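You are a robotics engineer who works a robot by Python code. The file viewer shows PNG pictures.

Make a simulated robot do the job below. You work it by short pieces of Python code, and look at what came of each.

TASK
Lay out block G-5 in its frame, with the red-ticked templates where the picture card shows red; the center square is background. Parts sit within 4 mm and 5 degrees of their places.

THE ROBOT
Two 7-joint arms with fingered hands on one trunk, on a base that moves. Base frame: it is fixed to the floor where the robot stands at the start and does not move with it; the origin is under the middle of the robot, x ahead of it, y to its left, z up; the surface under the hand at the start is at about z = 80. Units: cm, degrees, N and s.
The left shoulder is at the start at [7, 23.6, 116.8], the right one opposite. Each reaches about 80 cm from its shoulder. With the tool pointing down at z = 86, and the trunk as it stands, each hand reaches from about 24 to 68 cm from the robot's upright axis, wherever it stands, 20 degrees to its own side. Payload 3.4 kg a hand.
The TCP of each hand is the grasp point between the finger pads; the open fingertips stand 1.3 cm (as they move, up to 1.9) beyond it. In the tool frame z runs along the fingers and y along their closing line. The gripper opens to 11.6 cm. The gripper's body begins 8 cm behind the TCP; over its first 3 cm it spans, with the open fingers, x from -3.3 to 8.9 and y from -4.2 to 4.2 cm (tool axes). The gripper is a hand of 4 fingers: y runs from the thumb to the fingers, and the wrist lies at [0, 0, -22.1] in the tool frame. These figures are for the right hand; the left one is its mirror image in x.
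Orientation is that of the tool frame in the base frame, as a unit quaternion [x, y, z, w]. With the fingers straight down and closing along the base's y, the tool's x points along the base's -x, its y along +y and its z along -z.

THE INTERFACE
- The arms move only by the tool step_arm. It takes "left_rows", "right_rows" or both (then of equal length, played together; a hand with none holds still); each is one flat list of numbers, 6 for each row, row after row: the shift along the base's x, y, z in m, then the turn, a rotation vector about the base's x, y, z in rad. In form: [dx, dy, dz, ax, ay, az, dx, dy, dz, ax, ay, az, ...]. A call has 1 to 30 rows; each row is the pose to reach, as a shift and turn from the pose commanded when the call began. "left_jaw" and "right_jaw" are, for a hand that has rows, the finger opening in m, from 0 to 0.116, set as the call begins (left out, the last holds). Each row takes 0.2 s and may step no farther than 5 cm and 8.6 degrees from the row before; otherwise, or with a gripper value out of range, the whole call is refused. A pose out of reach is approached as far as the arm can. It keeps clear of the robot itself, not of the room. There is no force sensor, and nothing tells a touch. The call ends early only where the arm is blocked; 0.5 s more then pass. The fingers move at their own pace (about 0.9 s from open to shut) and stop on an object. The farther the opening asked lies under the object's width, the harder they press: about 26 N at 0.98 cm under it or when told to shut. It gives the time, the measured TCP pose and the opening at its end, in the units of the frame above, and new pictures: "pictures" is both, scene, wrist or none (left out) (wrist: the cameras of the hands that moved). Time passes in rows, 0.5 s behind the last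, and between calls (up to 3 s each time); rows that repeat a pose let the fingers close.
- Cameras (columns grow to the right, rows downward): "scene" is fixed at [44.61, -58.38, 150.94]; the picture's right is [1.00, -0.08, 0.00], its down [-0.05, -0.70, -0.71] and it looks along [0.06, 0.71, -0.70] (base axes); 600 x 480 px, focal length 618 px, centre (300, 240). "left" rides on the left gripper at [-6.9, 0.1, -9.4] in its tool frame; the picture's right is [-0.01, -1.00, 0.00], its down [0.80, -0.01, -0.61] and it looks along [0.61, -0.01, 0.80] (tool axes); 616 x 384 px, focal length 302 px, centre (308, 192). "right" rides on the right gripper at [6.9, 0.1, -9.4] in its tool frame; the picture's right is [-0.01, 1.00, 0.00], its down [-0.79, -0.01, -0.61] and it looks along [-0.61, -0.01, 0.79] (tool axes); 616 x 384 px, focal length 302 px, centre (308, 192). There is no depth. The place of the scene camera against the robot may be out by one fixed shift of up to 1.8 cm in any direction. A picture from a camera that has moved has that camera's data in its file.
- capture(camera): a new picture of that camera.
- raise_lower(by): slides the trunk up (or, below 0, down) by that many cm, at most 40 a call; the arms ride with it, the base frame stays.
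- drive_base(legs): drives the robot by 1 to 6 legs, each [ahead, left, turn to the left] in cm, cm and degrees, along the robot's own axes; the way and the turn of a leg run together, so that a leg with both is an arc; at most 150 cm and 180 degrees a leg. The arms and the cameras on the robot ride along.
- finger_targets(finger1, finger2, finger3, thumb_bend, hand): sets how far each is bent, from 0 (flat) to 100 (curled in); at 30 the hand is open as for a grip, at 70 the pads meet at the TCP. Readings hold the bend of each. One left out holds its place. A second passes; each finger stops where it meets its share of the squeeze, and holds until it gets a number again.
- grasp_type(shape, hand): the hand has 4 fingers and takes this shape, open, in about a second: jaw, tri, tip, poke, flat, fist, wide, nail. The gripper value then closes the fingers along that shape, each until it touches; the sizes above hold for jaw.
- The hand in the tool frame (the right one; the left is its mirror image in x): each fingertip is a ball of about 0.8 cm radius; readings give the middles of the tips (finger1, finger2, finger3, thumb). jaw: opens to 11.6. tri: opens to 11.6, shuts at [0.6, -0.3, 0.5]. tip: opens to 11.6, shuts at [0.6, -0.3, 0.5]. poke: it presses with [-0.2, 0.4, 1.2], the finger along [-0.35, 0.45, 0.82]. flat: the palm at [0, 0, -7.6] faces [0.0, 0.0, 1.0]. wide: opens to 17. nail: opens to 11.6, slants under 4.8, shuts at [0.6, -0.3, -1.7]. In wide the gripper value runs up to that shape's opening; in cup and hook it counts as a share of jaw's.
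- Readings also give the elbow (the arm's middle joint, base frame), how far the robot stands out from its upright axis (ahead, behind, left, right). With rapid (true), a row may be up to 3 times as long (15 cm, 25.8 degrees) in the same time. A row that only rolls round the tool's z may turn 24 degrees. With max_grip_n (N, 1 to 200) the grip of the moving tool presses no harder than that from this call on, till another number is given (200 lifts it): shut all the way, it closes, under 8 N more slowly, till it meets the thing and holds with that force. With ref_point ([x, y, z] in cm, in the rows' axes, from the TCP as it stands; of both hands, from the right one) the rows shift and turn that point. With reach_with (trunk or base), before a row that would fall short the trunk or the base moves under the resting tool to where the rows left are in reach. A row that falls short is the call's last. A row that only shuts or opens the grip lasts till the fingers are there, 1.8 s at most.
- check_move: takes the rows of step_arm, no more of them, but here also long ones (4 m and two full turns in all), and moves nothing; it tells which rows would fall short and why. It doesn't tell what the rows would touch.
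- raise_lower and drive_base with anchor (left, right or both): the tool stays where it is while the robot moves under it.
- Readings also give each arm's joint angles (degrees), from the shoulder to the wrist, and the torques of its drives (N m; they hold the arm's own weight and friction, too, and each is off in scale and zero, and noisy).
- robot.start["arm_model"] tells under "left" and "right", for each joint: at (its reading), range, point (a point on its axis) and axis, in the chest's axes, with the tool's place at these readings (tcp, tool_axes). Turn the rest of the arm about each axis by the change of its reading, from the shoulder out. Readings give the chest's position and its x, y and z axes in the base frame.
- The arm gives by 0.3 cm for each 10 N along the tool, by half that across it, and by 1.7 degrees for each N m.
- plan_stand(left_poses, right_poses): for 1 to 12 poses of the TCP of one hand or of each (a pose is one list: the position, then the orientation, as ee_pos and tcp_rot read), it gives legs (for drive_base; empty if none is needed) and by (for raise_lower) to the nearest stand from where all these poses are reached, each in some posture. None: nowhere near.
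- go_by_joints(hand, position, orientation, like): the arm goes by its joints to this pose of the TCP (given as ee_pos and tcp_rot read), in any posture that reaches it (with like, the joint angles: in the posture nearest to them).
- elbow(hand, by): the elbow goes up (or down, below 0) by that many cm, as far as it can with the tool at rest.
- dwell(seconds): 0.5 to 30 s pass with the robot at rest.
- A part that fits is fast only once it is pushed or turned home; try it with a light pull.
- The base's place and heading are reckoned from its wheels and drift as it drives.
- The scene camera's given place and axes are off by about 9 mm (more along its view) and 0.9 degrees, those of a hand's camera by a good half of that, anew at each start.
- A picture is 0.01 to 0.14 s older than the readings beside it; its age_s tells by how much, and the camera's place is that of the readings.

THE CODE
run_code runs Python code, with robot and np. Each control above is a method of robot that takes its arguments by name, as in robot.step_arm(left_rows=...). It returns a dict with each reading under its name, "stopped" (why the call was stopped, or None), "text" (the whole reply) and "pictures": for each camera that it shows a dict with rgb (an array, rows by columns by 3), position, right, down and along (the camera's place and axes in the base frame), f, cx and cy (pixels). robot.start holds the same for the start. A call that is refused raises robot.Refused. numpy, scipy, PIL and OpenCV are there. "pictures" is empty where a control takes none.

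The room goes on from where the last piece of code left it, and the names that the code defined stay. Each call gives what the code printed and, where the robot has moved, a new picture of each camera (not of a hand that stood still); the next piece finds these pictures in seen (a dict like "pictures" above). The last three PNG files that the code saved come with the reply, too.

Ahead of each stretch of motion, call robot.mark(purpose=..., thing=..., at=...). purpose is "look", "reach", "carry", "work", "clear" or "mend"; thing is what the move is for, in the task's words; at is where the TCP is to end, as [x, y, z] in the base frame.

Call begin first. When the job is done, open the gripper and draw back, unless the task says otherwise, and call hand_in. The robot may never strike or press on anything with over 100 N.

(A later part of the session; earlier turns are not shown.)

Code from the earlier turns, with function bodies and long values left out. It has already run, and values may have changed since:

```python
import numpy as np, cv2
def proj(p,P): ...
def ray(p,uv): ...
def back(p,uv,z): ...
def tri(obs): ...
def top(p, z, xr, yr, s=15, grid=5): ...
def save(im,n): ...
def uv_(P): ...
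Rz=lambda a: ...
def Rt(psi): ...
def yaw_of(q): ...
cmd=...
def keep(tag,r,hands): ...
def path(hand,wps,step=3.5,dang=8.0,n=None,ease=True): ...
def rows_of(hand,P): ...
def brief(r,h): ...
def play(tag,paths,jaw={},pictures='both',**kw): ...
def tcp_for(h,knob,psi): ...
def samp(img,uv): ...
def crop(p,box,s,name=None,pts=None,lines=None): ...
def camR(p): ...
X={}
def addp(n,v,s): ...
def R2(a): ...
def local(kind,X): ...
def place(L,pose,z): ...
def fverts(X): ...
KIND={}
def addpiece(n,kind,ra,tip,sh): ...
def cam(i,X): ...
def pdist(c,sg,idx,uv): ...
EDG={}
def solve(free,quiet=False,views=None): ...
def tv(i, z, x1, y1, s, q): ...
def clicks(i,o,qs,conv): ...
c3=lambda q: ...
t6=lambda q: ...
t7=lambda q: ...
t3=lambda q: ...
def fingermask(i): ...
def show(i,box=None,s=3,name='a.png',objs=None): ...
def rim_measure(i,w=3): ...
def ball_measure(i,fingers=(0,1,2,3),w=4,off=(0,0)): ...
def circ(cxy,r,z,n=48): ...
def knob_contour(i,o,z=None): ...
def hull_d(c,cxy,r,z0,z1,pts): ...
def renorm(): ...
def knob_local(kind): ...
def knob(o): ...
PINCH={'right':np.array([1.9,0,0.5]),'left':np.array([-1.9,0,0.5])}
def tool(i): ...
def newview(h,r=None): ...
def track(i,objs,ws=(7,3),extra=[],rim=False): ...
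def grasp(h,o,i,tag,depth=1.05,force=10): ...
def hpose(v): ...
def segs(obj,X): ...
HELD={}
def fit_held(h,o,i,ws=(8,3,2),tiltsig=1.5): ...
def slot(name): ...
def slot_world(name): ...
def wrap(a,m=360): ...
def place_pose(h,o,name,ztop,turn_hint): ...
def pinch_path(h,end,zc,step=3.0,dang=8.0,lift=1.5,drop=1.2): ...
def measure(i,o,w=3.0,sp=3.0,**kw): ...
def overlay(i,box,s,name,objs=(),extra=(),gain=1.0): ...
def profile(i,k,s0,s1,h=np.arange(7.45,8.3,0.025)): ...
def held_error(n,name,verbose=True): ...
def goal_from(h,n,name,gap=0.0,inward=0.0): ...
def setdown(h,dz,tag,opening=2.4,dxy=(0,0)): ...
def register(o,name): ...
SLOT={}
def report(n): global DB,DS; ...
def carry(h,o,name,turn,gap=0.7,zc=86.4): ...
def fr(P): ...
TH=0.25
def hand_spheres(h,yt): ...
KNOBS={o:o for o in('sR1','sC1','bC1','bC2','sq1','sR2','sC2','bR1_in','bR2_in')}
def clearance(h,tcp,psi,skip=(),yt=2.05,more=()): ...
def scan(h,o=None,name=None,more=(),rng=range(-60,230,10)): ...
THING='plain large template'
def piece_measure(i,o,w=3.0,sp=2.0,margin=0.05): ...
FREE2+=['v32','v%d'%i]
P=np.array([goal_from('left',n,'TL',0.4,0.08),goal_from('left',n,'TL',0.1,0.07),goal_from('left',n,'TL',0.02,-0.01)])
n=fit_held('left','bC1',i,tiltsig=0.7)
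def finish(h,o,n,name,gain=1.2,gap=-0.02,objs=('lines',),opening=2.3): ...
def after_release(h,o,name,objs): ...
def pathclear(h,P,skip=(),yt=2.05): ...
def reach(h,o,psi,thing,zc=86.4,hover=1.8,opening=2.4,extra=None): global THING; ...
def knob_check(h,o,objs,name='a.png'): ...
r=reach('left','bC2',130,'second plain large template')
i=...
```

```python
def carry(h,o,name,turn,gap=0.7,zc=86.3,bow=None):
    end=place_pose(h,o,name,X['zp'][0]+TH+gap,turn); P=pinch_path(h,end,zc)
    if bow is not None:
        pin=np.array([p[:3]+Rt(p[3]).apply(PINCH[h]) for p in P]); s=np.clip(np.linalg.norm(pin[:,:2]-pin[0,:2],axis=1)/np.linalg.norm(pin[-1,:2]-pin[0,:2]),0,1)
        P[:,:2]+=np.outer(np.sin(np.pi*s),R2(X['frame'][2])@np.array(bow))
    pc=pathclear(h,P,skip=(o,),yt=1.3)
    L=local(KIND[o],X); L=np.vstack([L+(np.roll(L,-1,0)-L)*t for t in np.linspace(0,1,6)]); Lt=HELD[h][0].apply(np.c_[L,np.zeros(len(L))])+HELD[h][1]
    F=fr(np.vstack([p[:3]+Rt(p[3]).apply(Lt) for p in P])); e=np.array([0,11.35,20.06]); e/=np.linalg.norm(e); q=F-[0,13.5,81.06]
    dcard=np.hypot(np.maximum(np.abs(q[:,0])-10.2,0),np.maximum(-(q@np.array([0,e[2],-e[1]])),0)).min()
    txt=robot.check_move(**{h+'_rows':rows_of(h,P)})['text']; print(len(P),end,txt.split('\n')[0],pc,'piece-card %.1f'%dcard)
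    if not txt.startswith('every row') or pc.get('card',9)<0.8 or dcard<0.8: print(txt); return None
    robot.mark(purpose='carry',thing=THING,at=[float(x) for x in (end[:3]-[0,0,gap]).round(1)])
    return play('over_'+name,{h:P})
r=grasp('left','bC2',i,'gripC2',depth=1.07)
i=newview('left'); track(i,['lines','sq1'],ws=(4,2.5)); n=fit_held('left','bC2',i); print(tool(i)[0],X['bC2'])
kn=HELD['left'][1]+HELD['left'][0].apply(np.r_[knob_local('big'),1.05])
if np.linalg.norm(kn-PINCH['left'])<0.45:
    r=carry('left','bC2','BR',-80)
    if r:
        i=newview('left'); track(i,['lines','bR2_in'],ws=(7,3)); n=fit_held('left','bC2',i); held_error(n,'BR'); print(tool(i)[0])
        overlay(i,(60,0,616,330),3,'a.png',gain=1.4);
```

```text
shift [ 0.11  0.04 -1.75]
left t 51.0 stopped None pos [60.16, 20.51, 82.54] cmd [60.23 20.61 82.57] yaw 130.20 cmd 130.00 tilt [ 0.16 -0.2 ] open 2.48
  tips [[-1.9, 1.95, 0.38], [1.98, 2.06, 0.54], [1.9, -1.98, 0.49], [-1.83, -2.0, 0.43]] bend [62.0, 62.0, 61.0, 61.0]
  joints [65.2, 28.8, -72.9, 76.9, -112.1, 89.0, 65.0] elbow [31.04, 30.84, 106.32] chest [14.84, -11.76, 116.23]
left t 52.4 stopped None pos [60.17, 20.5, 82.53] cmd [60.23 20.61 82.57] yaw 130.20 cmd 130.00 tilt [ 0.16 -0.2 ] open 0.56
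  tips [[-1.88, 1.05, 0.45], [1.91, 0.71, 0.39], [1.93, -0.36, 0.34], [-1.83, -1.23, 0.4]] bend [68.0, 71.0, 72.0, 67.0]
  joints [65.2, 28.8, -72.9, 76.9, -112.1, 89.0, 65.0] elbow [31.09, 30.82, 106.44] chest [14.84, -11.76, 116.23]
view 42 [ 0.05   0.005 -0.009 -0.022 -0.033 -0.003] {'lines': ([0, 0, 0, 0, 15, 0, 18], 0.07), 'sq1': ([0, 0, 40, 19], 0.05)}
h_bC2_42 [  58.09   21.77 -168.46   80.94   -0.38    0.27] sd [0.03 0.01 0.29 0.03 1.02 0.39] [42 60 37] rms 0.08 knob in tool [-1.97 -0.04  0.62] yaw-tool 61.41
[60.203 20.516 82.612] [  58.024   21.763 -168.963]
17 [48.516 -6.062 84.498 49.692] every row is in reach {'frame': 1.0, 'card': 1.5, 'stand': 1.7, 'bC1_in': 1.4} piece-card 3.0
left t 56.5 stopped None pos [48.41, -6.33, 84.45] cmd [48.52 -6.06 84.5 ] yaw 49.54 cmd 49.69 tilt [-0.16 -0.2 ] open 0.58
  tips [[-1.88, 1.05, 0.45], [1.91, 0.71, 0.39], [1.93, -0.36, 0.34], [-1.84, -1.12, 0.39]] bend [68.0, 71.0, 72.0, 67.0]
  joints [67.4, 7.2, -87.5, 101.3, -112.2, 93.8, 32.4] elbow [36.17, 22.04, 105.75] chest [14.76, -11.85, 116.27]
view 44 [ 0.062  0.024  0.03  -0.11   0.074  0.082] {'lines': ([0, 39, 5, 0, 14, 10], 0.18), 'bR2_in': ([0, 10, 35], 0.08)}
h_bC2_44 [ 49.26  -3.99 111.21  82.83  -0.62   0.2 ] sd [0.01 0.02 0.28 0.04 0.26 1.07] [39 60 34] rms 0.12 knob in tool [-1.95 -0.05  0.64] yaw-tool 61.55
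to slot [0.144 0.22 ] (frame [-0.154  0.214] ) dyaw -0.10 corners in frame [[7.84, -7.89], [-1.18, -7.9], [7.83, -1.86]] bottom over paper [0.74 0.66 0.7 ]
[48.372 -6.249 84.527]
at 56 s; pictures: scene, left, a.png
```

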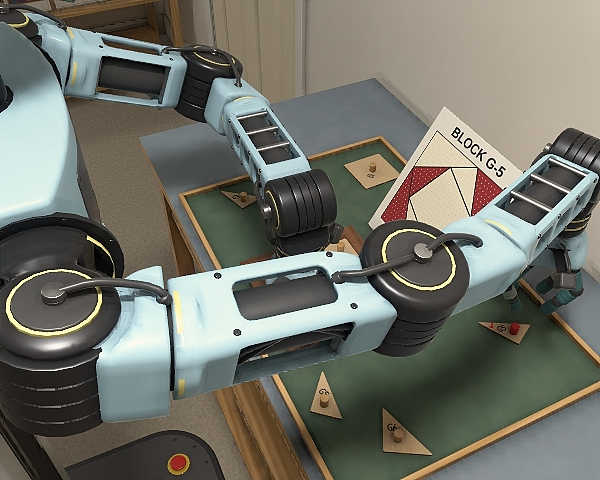

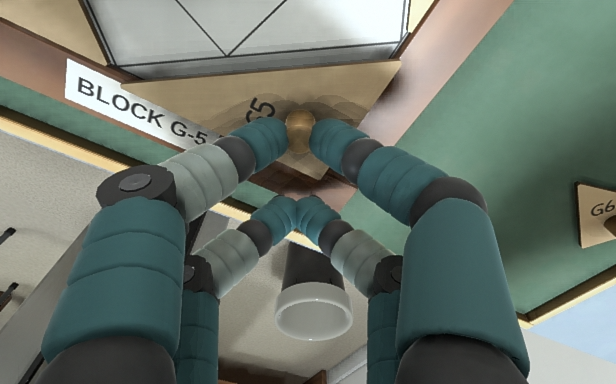

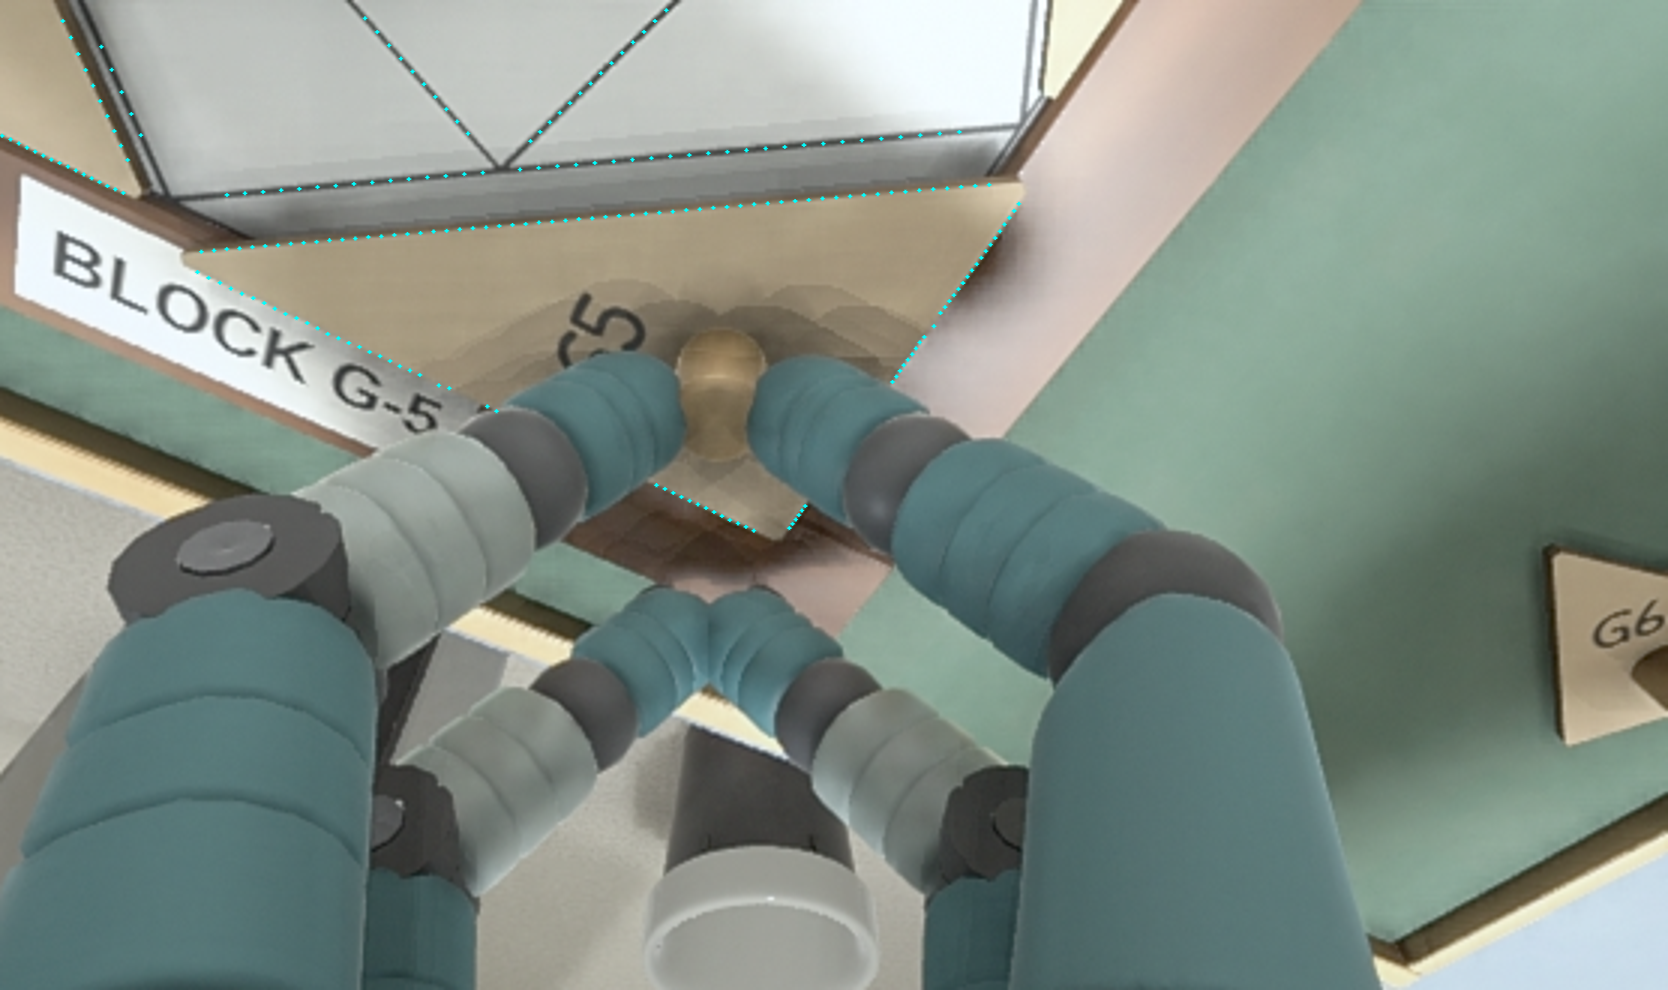

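```python
P=np.array([goal_from('left',n,'BR',0.55,0.1),goal_from('left',n,'BR',0.15,0.1),goal_from('left',n,'BR',0.03,0.0)])
r=play('setBR',{'left':P})
i=newview('left'); track(i,['lines','bR2_in','bR1_in'],ws=(5,2.5)); n=fit_held('left','bC2',i,tiltsig=0.7); held_error(n,'BR'); print(tool(i)[0])
overlay(i,(70,0,450,210),4,'a.png',gain=1.4);
```

```text
left t 57.4 stopped None pos [48.62, -5.91, 84.04] cmd [48.66 -5.84 83.82] yaw 49.54 cmd 49.59 tilt [-0.11 -0.3 ] open 0.58
  tips [[-1.88, 1.05, 0.45], [1.91, 0.71, 0.39], [1.93, -0.36, 0.34], [-1.84, -1.12, 0.39]] bend [68.0, 71.0, 72.0, 67.0]
  joints [67.1, 7.6, -87.9, 100.8, -112.6, 93.1, 31.7] elbow [36.35, 22.11, 105.75] chest [14.76, -11.84, 116.27]
view 46 [ 0.032  0.031  0.049 -0.076  0.014 -0.   ] {'lines': ([4, 0, 7, 0, 18, 14], 0.09), 'bR2_in': ([0, 13, 34], 0.09)}
h_bC2_46 [ 49.5   -3.66 111.15  82.32  -0.64   0.11] sd [0.01 0.01 0.18 0.02 0.23 0.63] [43 60 36] rms 0.07 knob in tool [-1.96 -0.05  0.61] yaw-tool 61.56
to slot [-0.098 -0.111] (frame [ 0.068 -0.132] ) dyaw -0.05 corners in frame [[7.61, -7.55], [-1.41, -7.55], [7.61, -1.52]] bottom over paper [0.24 0.15 0.2 ]
[48.604 -5.922 83.997]
at 57 s; pictures: scene, left, a.png
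```

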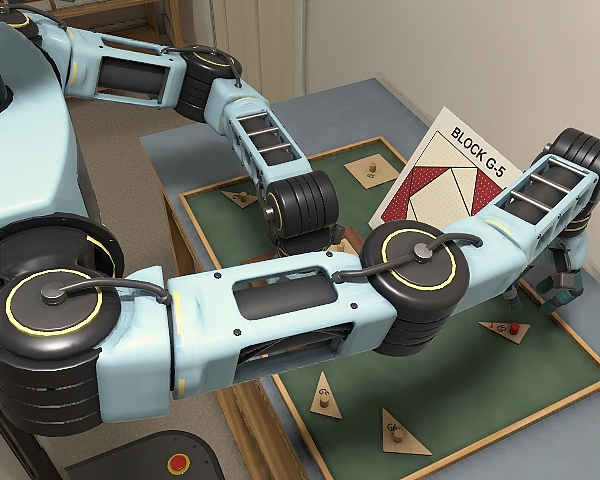

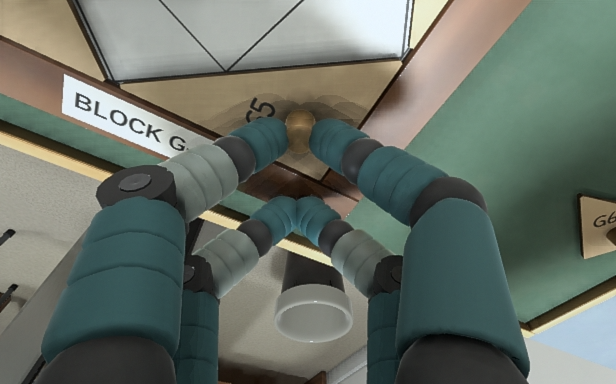

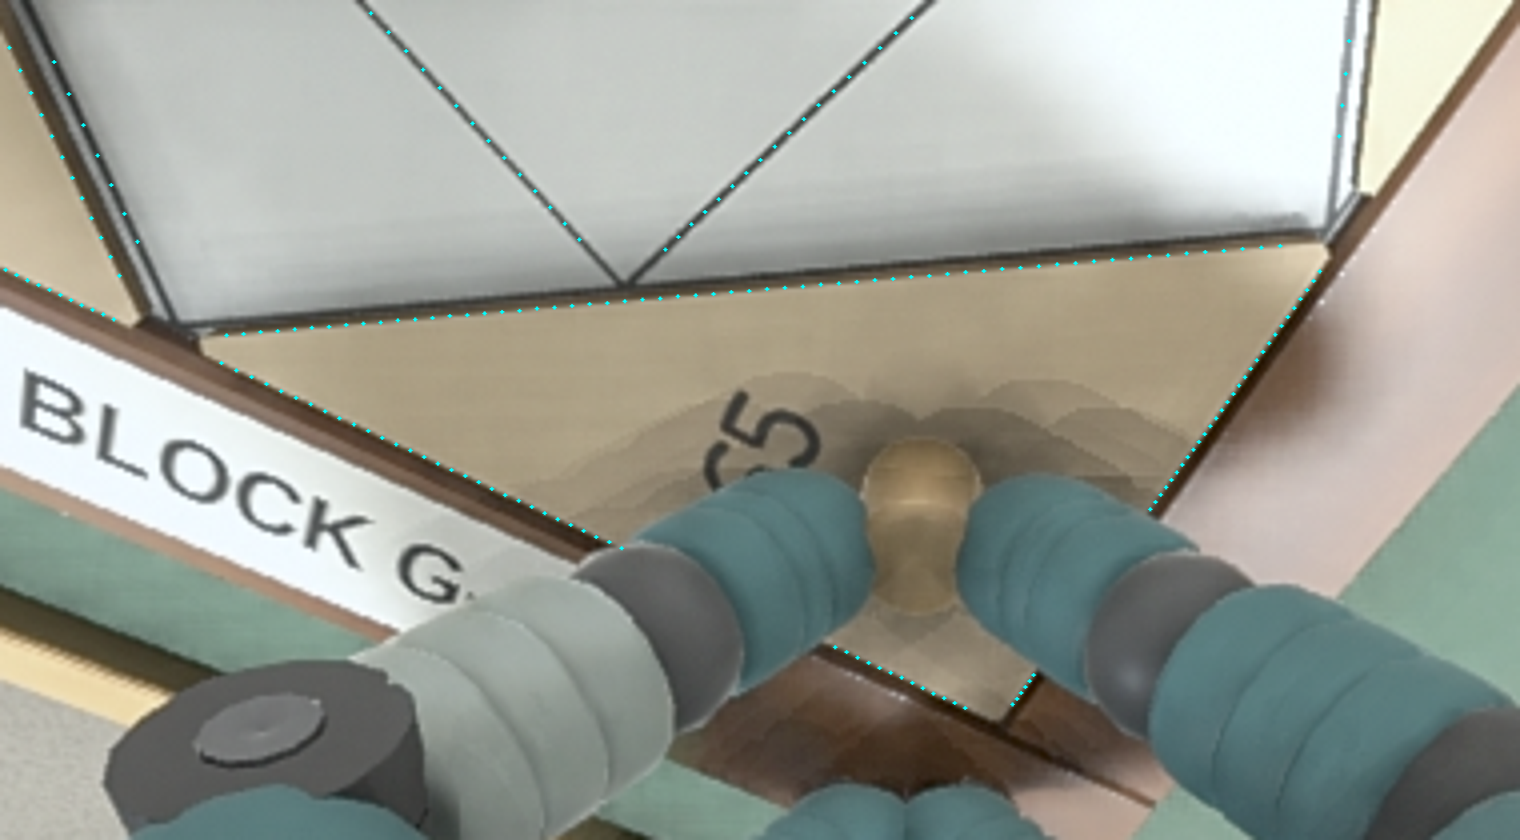

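```python
def home(h,o,n,name,objs,gain=1.0,gap=0.0,tol=0.08):
    g=goal_from(h,n,name,gap); d,dy,_=held_error(n,name,False); g[:2]+=(gain-1)*d
    g0=g.copy(); g0[:2]-=0.6*d; g0[2]+=0.04
    play('home'+name,{h:np.array([g0,g])})
    i=newview(h); track(i,list(objs),ws=(5,2.5)); n=fit_held(h,o,i,tiltsig=0.7); d,dy,kn=held_error(n,name)
    ok=np.linalg.norm(d)<tol and abs(dy)<0.6 and kn[2]-TH-X['zp'][0]<0.13
    return n,ok
def release(h,o,name,objs,opening=2.3):
    robot.mark(purpose='clear',thing=THING,at=[float(x) for x in (cmd[h][0]+[0,0,3]).round(1)])
    play('rel'+name,{h:np.array([np.r_[cmd[h][0],cmd[h][1]]])},jaw={h:opening})
    return after_release(h,o,name,objs)
OB=('lines','bR2_in','bR1_in')
n,ok=home('left','bC2',n,'BR',OB,gain=1.1)
if ok:
    i=release('left','bC2','BR',OB); overlay(i,(70,0,450,210),4,'a.png',gain=1.4)
```

```text
left t 58.0 stopped None pos [48.51, -5.97, 83.72] cmd [48.55 -5.96 83.62] yaw 49.54 cmd 49.54 tilt [-0.06 -0.15] open 0.58
  tips [[-1.89, 1.04, 0.34], [1.91, 0.71, 0.39], [1.93, -0.36, 0.34], [-1.84, -1.12, 0.39]] bend [68.0, 71.0, 72.0, 67.0]
  joints [66.9, 7.5, -88.1, 100.7, -112.9, 93.0, 31.8] elbow [36.53, 22.0, 105.66] chest [14.76, -11.84, 116.27]
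view 48 [ 0.047  0.016 -0.004  0.058 -0.012  0.03 ] {'lines': ([4, 34, 5, 0, 17, 13], 0.14), 'bR2_in': ([0, 12, 31], 0.09)}
h_bC2_48 [ 49.42  -3.72 110.75  82.16   0.04   0.22] sd [0.01 0.01 0.18 0.02 0.24 0.63] [42 60 36] rms 0.07 knob in tool [-1.97 -0.01  0.57] yaw-tool 61.13
to slot [-0.012 -0.049] (frame [ 0.041 -0.029] ) dyaw 0.35 corners in frame [[7.62, -7.66], [-1.39, -7.61], [7.66, -1.64]] bottom over paper [0.03 0.05 0.01]
left t 59.0 stopped None pos [48.53, -6.02, 83.76] cmd [48.55 -5.96 83.62] yaw 49.54 cmd 49.54 tilt [-0.11 -0.3 ] open 2.3
  tips [[-1.93, 1.98, 0.45], [1.81, 1.94, 0.38], [1.87, -1.74, 0.43], [-1.77, -1.98, 0.41]] bend [62.0, 63.0, 63.0, 61.0]
  joints [66.9, 7.4, -88.2, 100.7, -112.9, 92.9, 31.9] elbow [36.53, 22.0, 105.66] chest [14.76, -11.84, 116.27]
view 50 [ 0.056  0.036  0.037 -0.08   0.051  0.013] {'lines': ([4, 37, 6, 0, 17, 12], 0.15), 'bR2_in': ([0, 12, 31], 0.08)}
bC2_in BR off nominal (frame axes) [ 0.045 -0.064] deg -0.32 [[7.62, -7.66], [-1.4, -7.61], [7.66, -1.64]]
rms 0.1032774835885537
h_bC2_50 [ 49.42  -3.72 110.63  82.15   0.04   0.61] sd [0.01 0.02 0.21 0.03 0.24 0.77] [43 60 39] rms 0.07 knob in tool [-2.03 -0.04  0.51] yaw-tool 61.00
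zin [82.158]
at 59 s; pictures: scene, left, a.png
```

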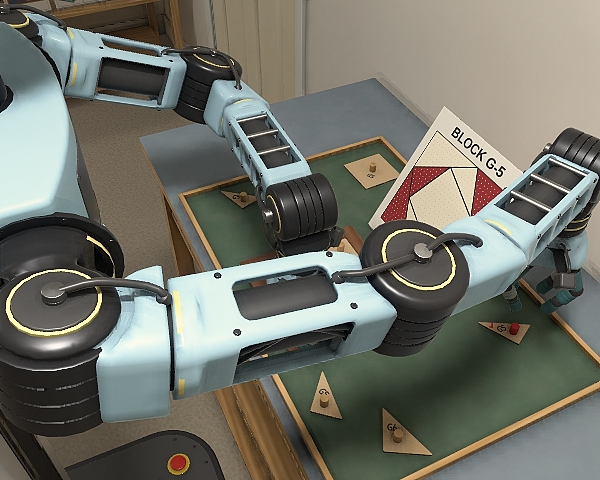

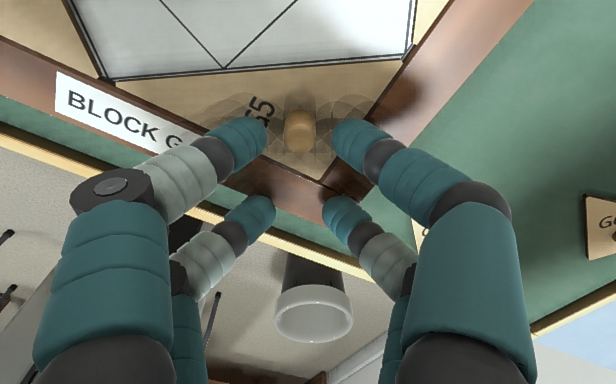

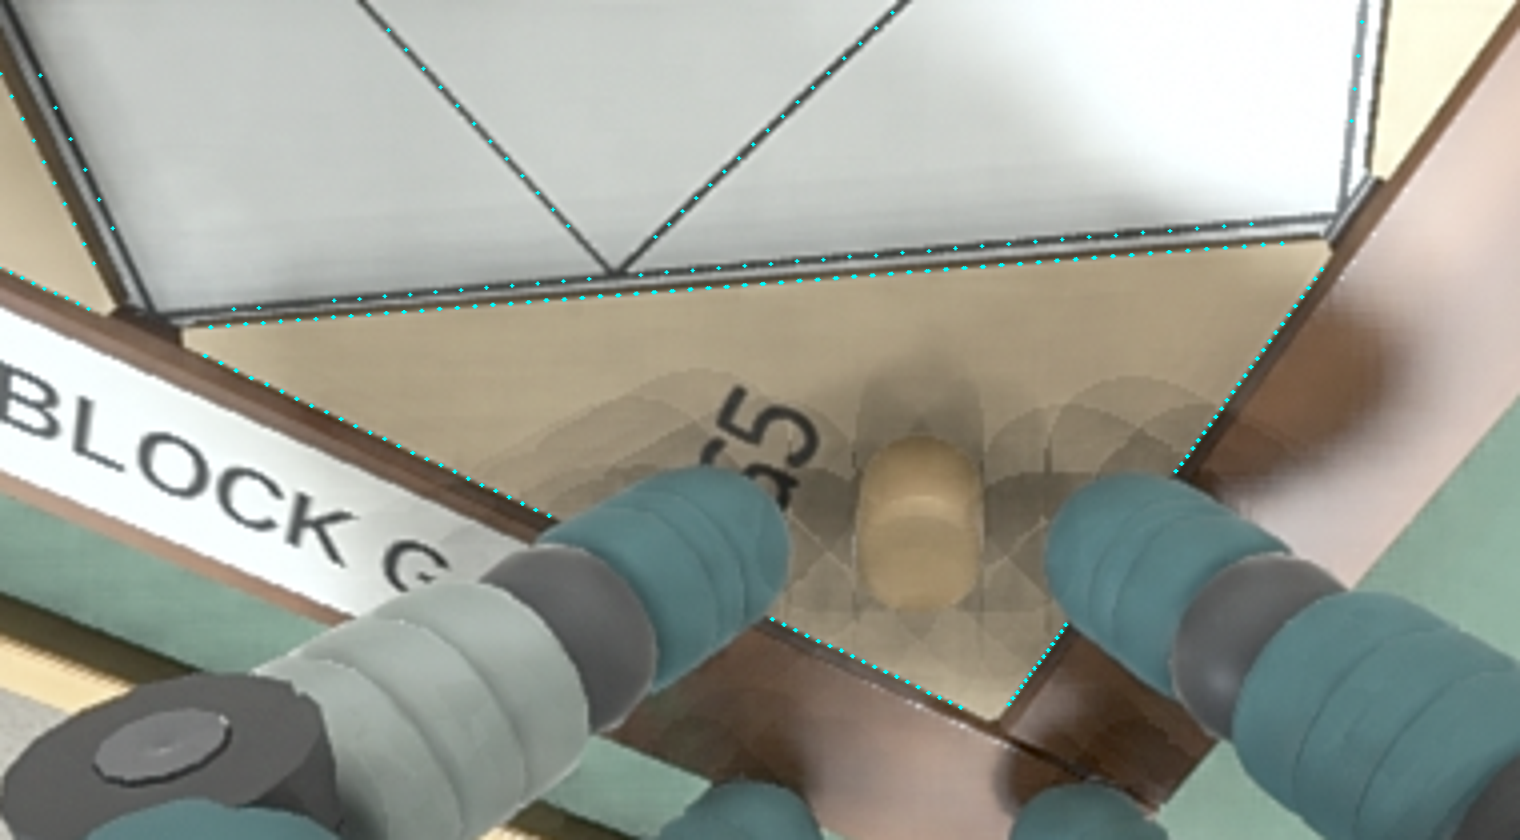

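```python
DS=0.12
FREE3=[n_ for n_ in dict.fromkeys(FREE2)]
import time; t0=time.time(); solve(FREE3,quiet=True); print(time.time()-t0)
for n_ in ('cam_left','cam_right','zt','zp','zin','frame','big','small','sq'): print(n_,X[n_])
for m in SLOT: report(m)
t=tcp_for('right',[*knob('sR1'),X['zt'][0]+1.05+1.8],78); PR=path('right',[np.r_[t,78]],step=1.0); print(pathclear('right',PR))
r=reach('left','sR2',68,'red-ticked small template',extra={'right':PR})
iL=knob_check('left','sR2',['bC1_in','sC2'],'a.png'); iR=knob_check('right','sR1',[],'b.png')
```

```text
23.14968180656433
cam_left [-0.353 -0.08  -0.041  0.419 -0.092 -0.362]
cam_right [-0.368  0.208  0.238  0.349  0.302  0.235]
zt [80.967]
zp [81.875]
zin [82.153]
frame [ 53.007   2.633 -68.897]
big [9.02  6.025]
small [6.521 4.347]
sq [7.873]
bR1_in TR off nominal (frame axes) [0.083 0.072] deg -0.08 [[7.68, 7.66], [7.66, -1.36], [1.65, 7.67]]
bR2_in BL off nominal (frame axes) [-0.083 -0.089] deg 0.02 [[-7.67, -7.68], [-7.68, 1.34], [-1.65, -7.68]]
bC1_in TL off nominal (frame axes) [-0.05   0.082] deg -0.04 [[-7.64, 7.67], [1.38, 7.67], [-7.64, 1.65]]
bC2_in BR off nominal (frame axes) [ 0.043 -0.064] deg -0.33 [[7.62, -7.67], [-1.4, -7.61], [7.66, -1.64]]
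{'card': 1.7, 'tray': 2.0, 'sR1': 1.2}
{'frame': 0.7, 'tray': 2.2, 'sR2': 1.2, 'bR2_in': 1.5, 'bC2_in': 0.6} {'tray': 1.5}
18 every row is in reach
left t 63.9 stopped None pos [47.61, 26.95, 84.37] cmd [47.64 26.99 84.32] yaw 68.08 cmd 68.00 tilt [0. 0.] open 2.48
  tips [[-1.92, 1.97, 0.53], [1.79, 1.97, 0.37], [1.91, -1.98, 0.48], [-1.77, -1.98, 0.41]] bend [61.0, 62.0, 62.0, 61.0]
  joints [65.1, 59.6, -77.5, 108.6, -104.8, 85.2, 6.4] elbow [19.37, 38.5, 110.26] chest [14.69, -11.87, 116.25]
right t 63.9 stopped None pos [79.55, -5.43, 84.4] cmd [79.47 -5.33 84.32] yaw 78.23 cmd 78.00 tilt [ 0.13 -0.34] open 2.46
  tips [[1.86, 2.01, 0.4], [-1.88, 1.97, 0.46], [-1.92, -1.98, 0.5], [1.81, -1.96, 0.49]] bend [62.0, 62.0, 62.0, 61.0]
  joints [77.9, 7.6, -80.7, 28.9, -102.8, 83.2, 52.9] elbow [54.64, -23.27, 111.09] chest [14.69, -11.87, 116.25]
view 53 [-0.048  0.039 -0.309 -0.072 -0.063  0.141] {'sR2': ([40, 25, 22], 0.16), 'bC1_in': ([24], 0.33), 'sC2': ([6, 11], 0.34)}
[47.569 26.9   84.49 ] [47.638 26.993 84.317] knob top in tool [-2.012 -0.019  2.021]
view 52 [ 0.014  0.016  0.018 -0.162  0.035  0.105] {'sR1': ([40, 21, 23], 0.1)}
[79.462 -5.421 84.501] [79.474 -5.325 84.317] knob top in tool [1.791 0.019 2.046]
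at 64 s; pictures: scene, right, left, a.png, b.png
```

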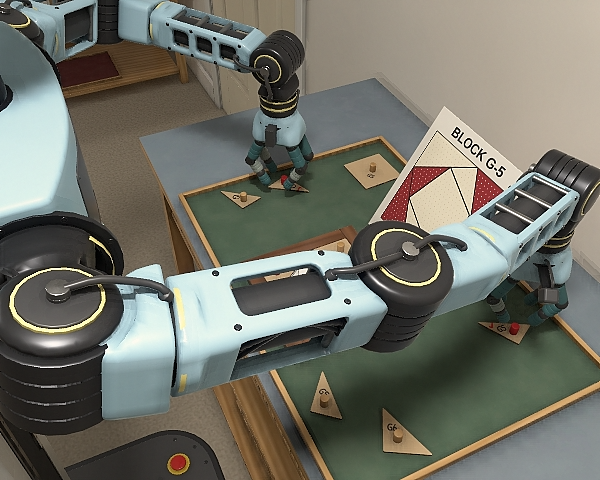

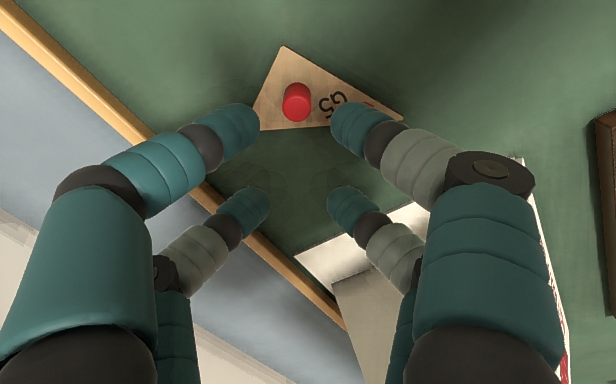

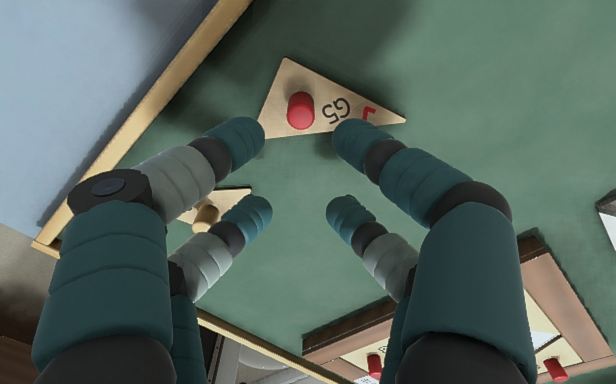

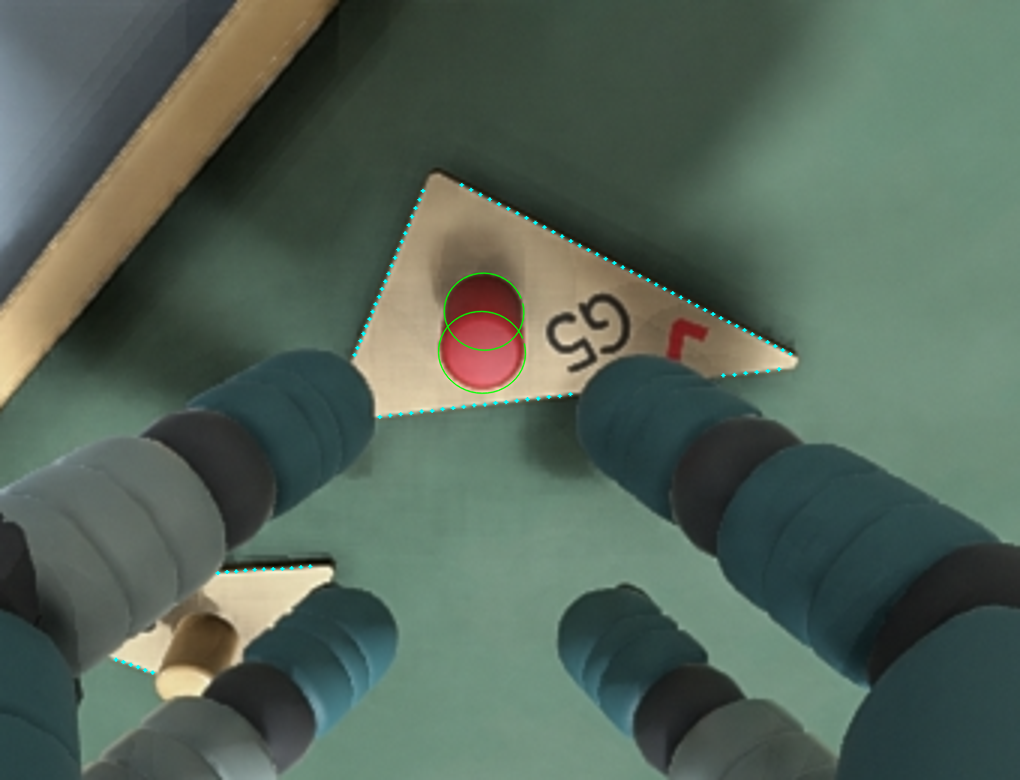

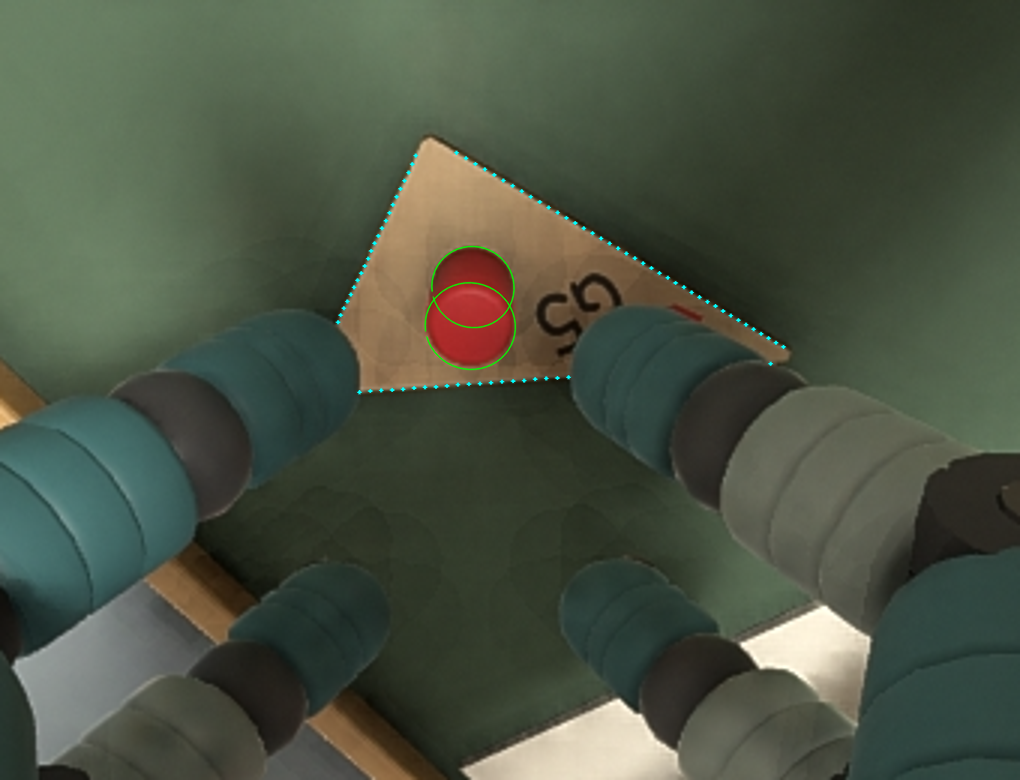

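```python
THING='red-ticked small template'
robot.mark(purpose='reach',thing=THING,at=[float(x) for x in (cmd['right'][0]-[0,0,1.9]).round(1)])
r=grasp('right','sR1',iR,'gripS1',depth=1.02)
i=newview('right'); n=fit_held('right','sR1',i); print(tool(i)[0],X['sR1'])
kn=HELD['right'][1]+HELD['right'][0].apply(np.r_[knob_local('small'),1.05])
INS=['bR1_in','bR2_in','bC1_in','bC2_in']
if np.linalg.norm(kn-PINCH['right'])<0.45:
    r=carry('right','sR1','R',6,bow=(3.5,-1.5))
    if r:
        i=newview('right'); track(i,['lines']+INS,ws=(6,3,2)); n=fit_held('right','sR1',i); held_error(n,'R'); print(tool(i)[0])
        overlay(i,(60,0,616,330),3,'a.png',gain=1.4);
```

```text
shift [ 0.01  0.1  -2.03]
right t 65.1 stopped None pos [79.54, -5.34, 82.39] cmd [79.48 -5.22 82.29] yaw 78.23 cmd 78.00 tilt [-0.03 -0.32] open 2.46
  tips [[1.86, 2.01, 0.4], [-1.88, 1.97, 0.46], [-1.92, -1.98, 0.5], [1.81, -1.96, 0.49]] bend [62.0, 62.0, 62.0, 61.0]
  joints [76.5, 3.8, -80.9, 21.5, -102.8, 80.5, 49.6] elbow [53.88, -21.45, 110.65] chest [14.68, -11.84, 116.25]
right t 66.5 stopped None pos [79.55, -5.32, 82.38] cmd [79.48 -5.22 82.29] yaw 78.23 cmd 78.00 tilt [-0.03 -0.32] open 0.59
  tips [[1.88, 1.18, 0.4], [-1.85, 0.6, 0.44], [-1.91, -0.64, 0.35], [1.78, -1.09, 0.39]] bend [67.0, 71.0, 71.0, 67.0]
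  joints [76.6, 3.5, -80.9, 21.0, -102.8, 80.4, 49.3] elbow [53.85, -21.19, 110.33] chest [14.68, -11.84, 116.25]
h_sR1_55 [ 78.62  -6.84 138.81  80.97   0.07  -0.17] sd [0.02 0.02 0.3  0.08 1.28 1.13] [55 16 23] rms 0.07 knob in tool [1.89 0.06 0.37] yaw-tool 60.56
[79.602 -5.383 82.381] [ 78.545  -6.795 138.233]
15 [54.222 -1.131 84.246 84.161] every row is in reach {'frame': 0.8, 'card': 1.8, 'tray': 1.8, 'bR1_in': 1.5, 'bC2_in': 1.8} piece-card 4.4
right t 70.9 stopped None pos [54.09, -1.18, 84.34] cmd [54.22 -1.13 84.25] yaw 84.25 cmd 84.16 tilt [ 0.08 -0.08] open 0.56
  tips [[1.88, 1.18, 0.4], [-1.86, 0.52, 0.31], [-1.89, -0.57, 0.28], [1.82, -0.95, 0.4]] bend [67.0, 71.0, 71.0, 67.0]
  joints [69.6, 25.2, -85.4, 103.4, -109.0, 90.2, 103.3] elbow [54.85, -31.96, 107.44] chest [14.69, -11.71, 116.26]
view 57 [ 0.001 -0.017 -0.062  0.013  0.013  0.061] {'lines': ([12, 10, 0, 0, 0, 16, 22, 14], 0.3), 'bR1_in': ([60, 27, 20], 0.55), 'bR2_in': ([0, 6], 1.03), 'bC1_in': ([33, 41, 30], 0.18), 'bC2_in': ([47, 46, 33], 0.11)}
h_sR1_57 [ 53.28  -2.75 144.94  83.01  -0.1   -0.28] sd [0.01 0.03 0.3  0.08 1.28 1.13] [59 16 23] rms 0.10 knob in tool [1.9  0.07 0.29] yaw-tool 60.77
to slot [0.119 0.068] (frame [-0.021  0.136] ) dyaw -0.21 corners in frame [[7.73, -1.68], [2.31, -5.31], [5.31, 1.93]] bottom over paper [0.9  0.86 0.9 ]
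[54.108 -1.183 84.349]
at 71 s; pictures: scene, right, a.png
```

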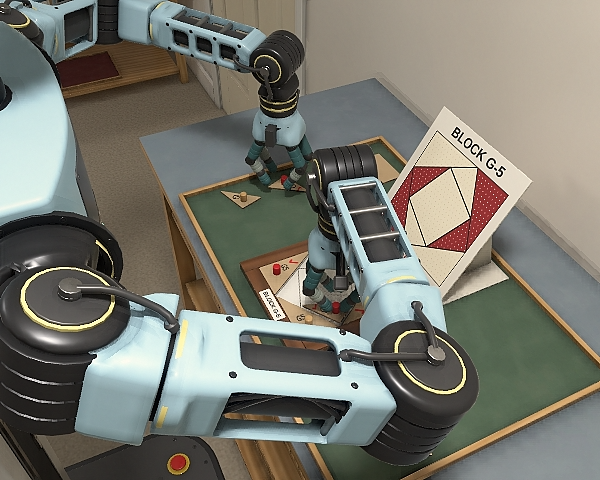

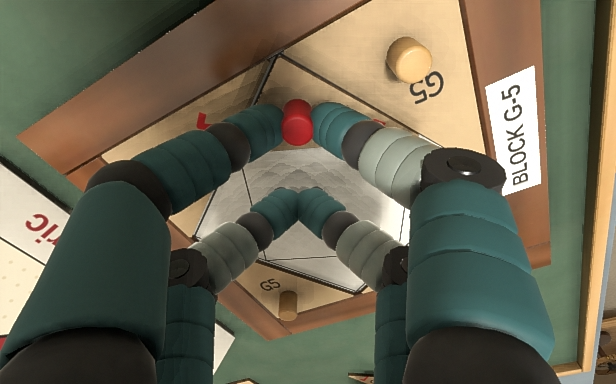

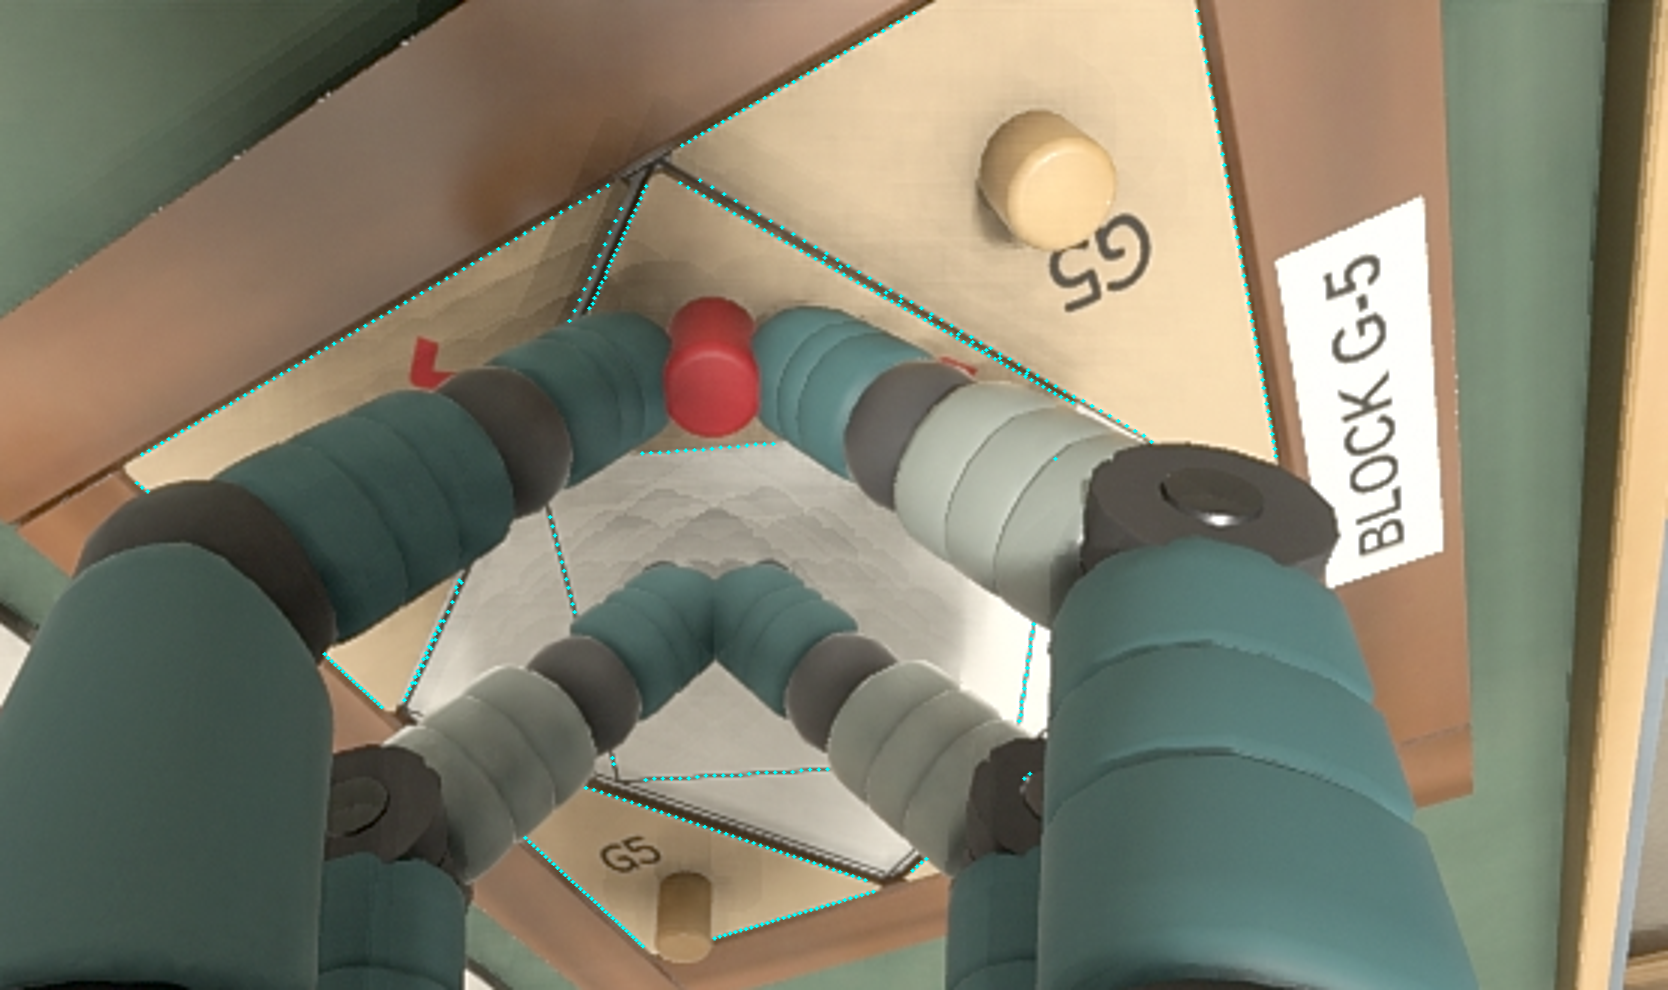

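```python
def lower(h,o,n,name,objs,inward=0.08,gap=0.02):
    P=np.array([goal_from(h,n,name,0.45,inward),goal_from(h,n,name,0.12,inward),goal_from(h,n,name,gap,inward)])
    play('set'+name,{h:P})
    i=newview(h); track(i,list(objs),ws=(5,2.5,2)); n=fit_held(h,o,i,tiltsig=0.7); held_error(n,name); return i,n
OB=['lines','bR1_in','bC1_in','bC2_in']
i,n=lower('right','sR1',n,'R',OB)
overlay(i,(160,20,460,220),5,'a.png',gain=1.4);
```

```text
right t 72.0 stopped None pos [54.28, -1.09, 83.38] cmd [54.33 -0.95 83.38] yaw 84.32 cmd 83.95 tilt [ 0.08 -0.08] open 0.56
  tips [[1.88, 1.18, 0.4], [-1.86, 0.52, 0.31], [-1.89, -0.57, 0.28], [1.79, -1.13, 0.36]] bend [67.0, 71.0, 71.0, 67.0]
  joints [69.0, 24.7, -86.0, 102.2, -109.9, 89.2, 102.7] elbow [55.03, -31.27, 107.13] chest [14.68, -11.71, 116.26]
view 59 [-0.077 -0.017 -0.109 -0.016  0.034  0.036] {'lines': ([15, 3, 3, 0, 0, 0, 23, 19], 0.26), 'bR1_in': ([60, 28, 15], 0.64), 'bC1_in': ([38, 45, 33], 0.18), 'bC2_in': ([48, 43, 30], 0.1)}
h_sR1_59 [ 53.44  -2.53 144.79  82.12  -0.16  -0.07] sd [0.01 0.02 0.19 0.05 0.67 0.65] [56 16 22] rms 0.17 knob in tool [1.88 0.07 0.32] yaw-tool 60.58
to slot [-0.046 -0.143] (frame [ 0.117 -0.094] ) dyaw -0.07 corners in frame [[7.59, -1.45], [2.17, -5.07], [5.18, 2.16]] bottom over paper [-0.   -0.02 -0.01]
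at 72 s; pictures: scene, right, a.png
```

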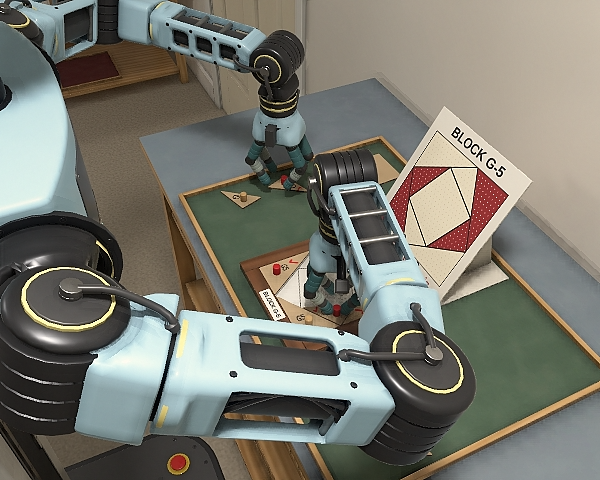

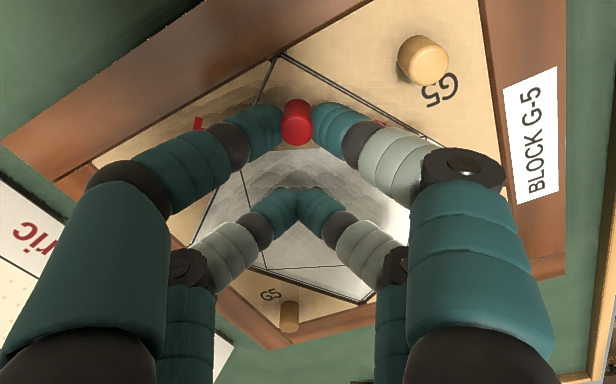

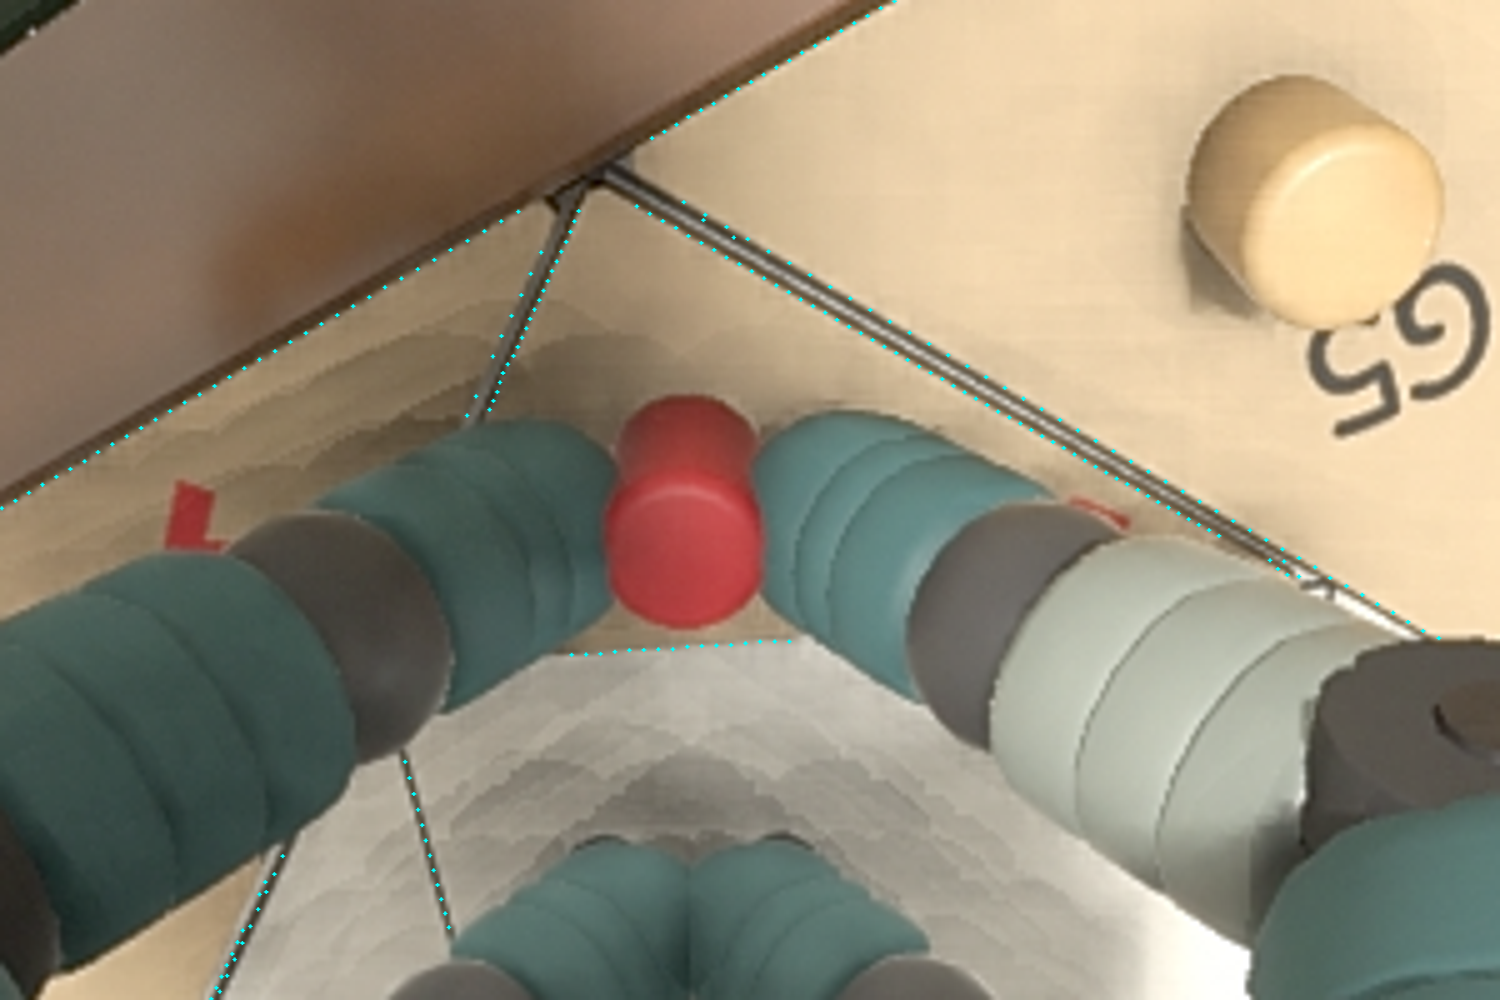

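```python
n,ok=home('right','sR1',n,'R',OB,gain=1.05,gap=0.0,tol=0.07)
if ok:
    i=release('right','sR1','R',OB)
else: i=int(n.split('_')[-1])
overlay(i,(160,20,460,220),5,'a.png',gain=1.4);
```

```text
right t 72.8 stopped None pos [54.17, -1.13, 83.3] cmd [54.28 -1.1  83.38] yaw 83.84 cmd 83.88 tilt [-0.01 -0.16] open 0.55
  tips [[1.88, 1.18, 0.4], [-1.86, 0.52, 0.31], [-1.89, -0.57, 0.28], [1.79, -1.13, 0.36]] bend [67.0, 71.0, 71.0, 67.0]
  joints [68.9, 24.9, -86.0, 102.3, -109.7, 89.3, 103.1] elbow [54.84, -31.6, 106.91] chest [14.67, -11.69, 116.26]
view 61 [-0.056 -0.072 -0.097  0.018  0.061  0.061] {'lines': ([16, 9, 0, 0, 0, 0, 23, 20], 0.34), 'bR1_in': ([59, 25, 14], 0.63), 'bC1_in': ([39, 45, 32], 0.18), 'bC2_in': ([47, 42, 32], 0.09)}
h_sR1_61 [ 53.41  -2.63 143.99  82.16  -0.21   0.11] sd [0.01 0.02 0.2  0.05 0.68 0.65] [51 15 18] rms 0.13 knob in tool [1.89 0.08 0.28] yaw-tool 60.28
to slot [-0.007 -0.035] (frame [ 0.03  -0.019] ) dyaw 0.73 corners in frame [[7.67, -1.56], [2.2, -5.1], [5.31, 2.09]] bottom over paper [0.04 0.04 0.02]
at 73 s; pictures: scene, a.png
```

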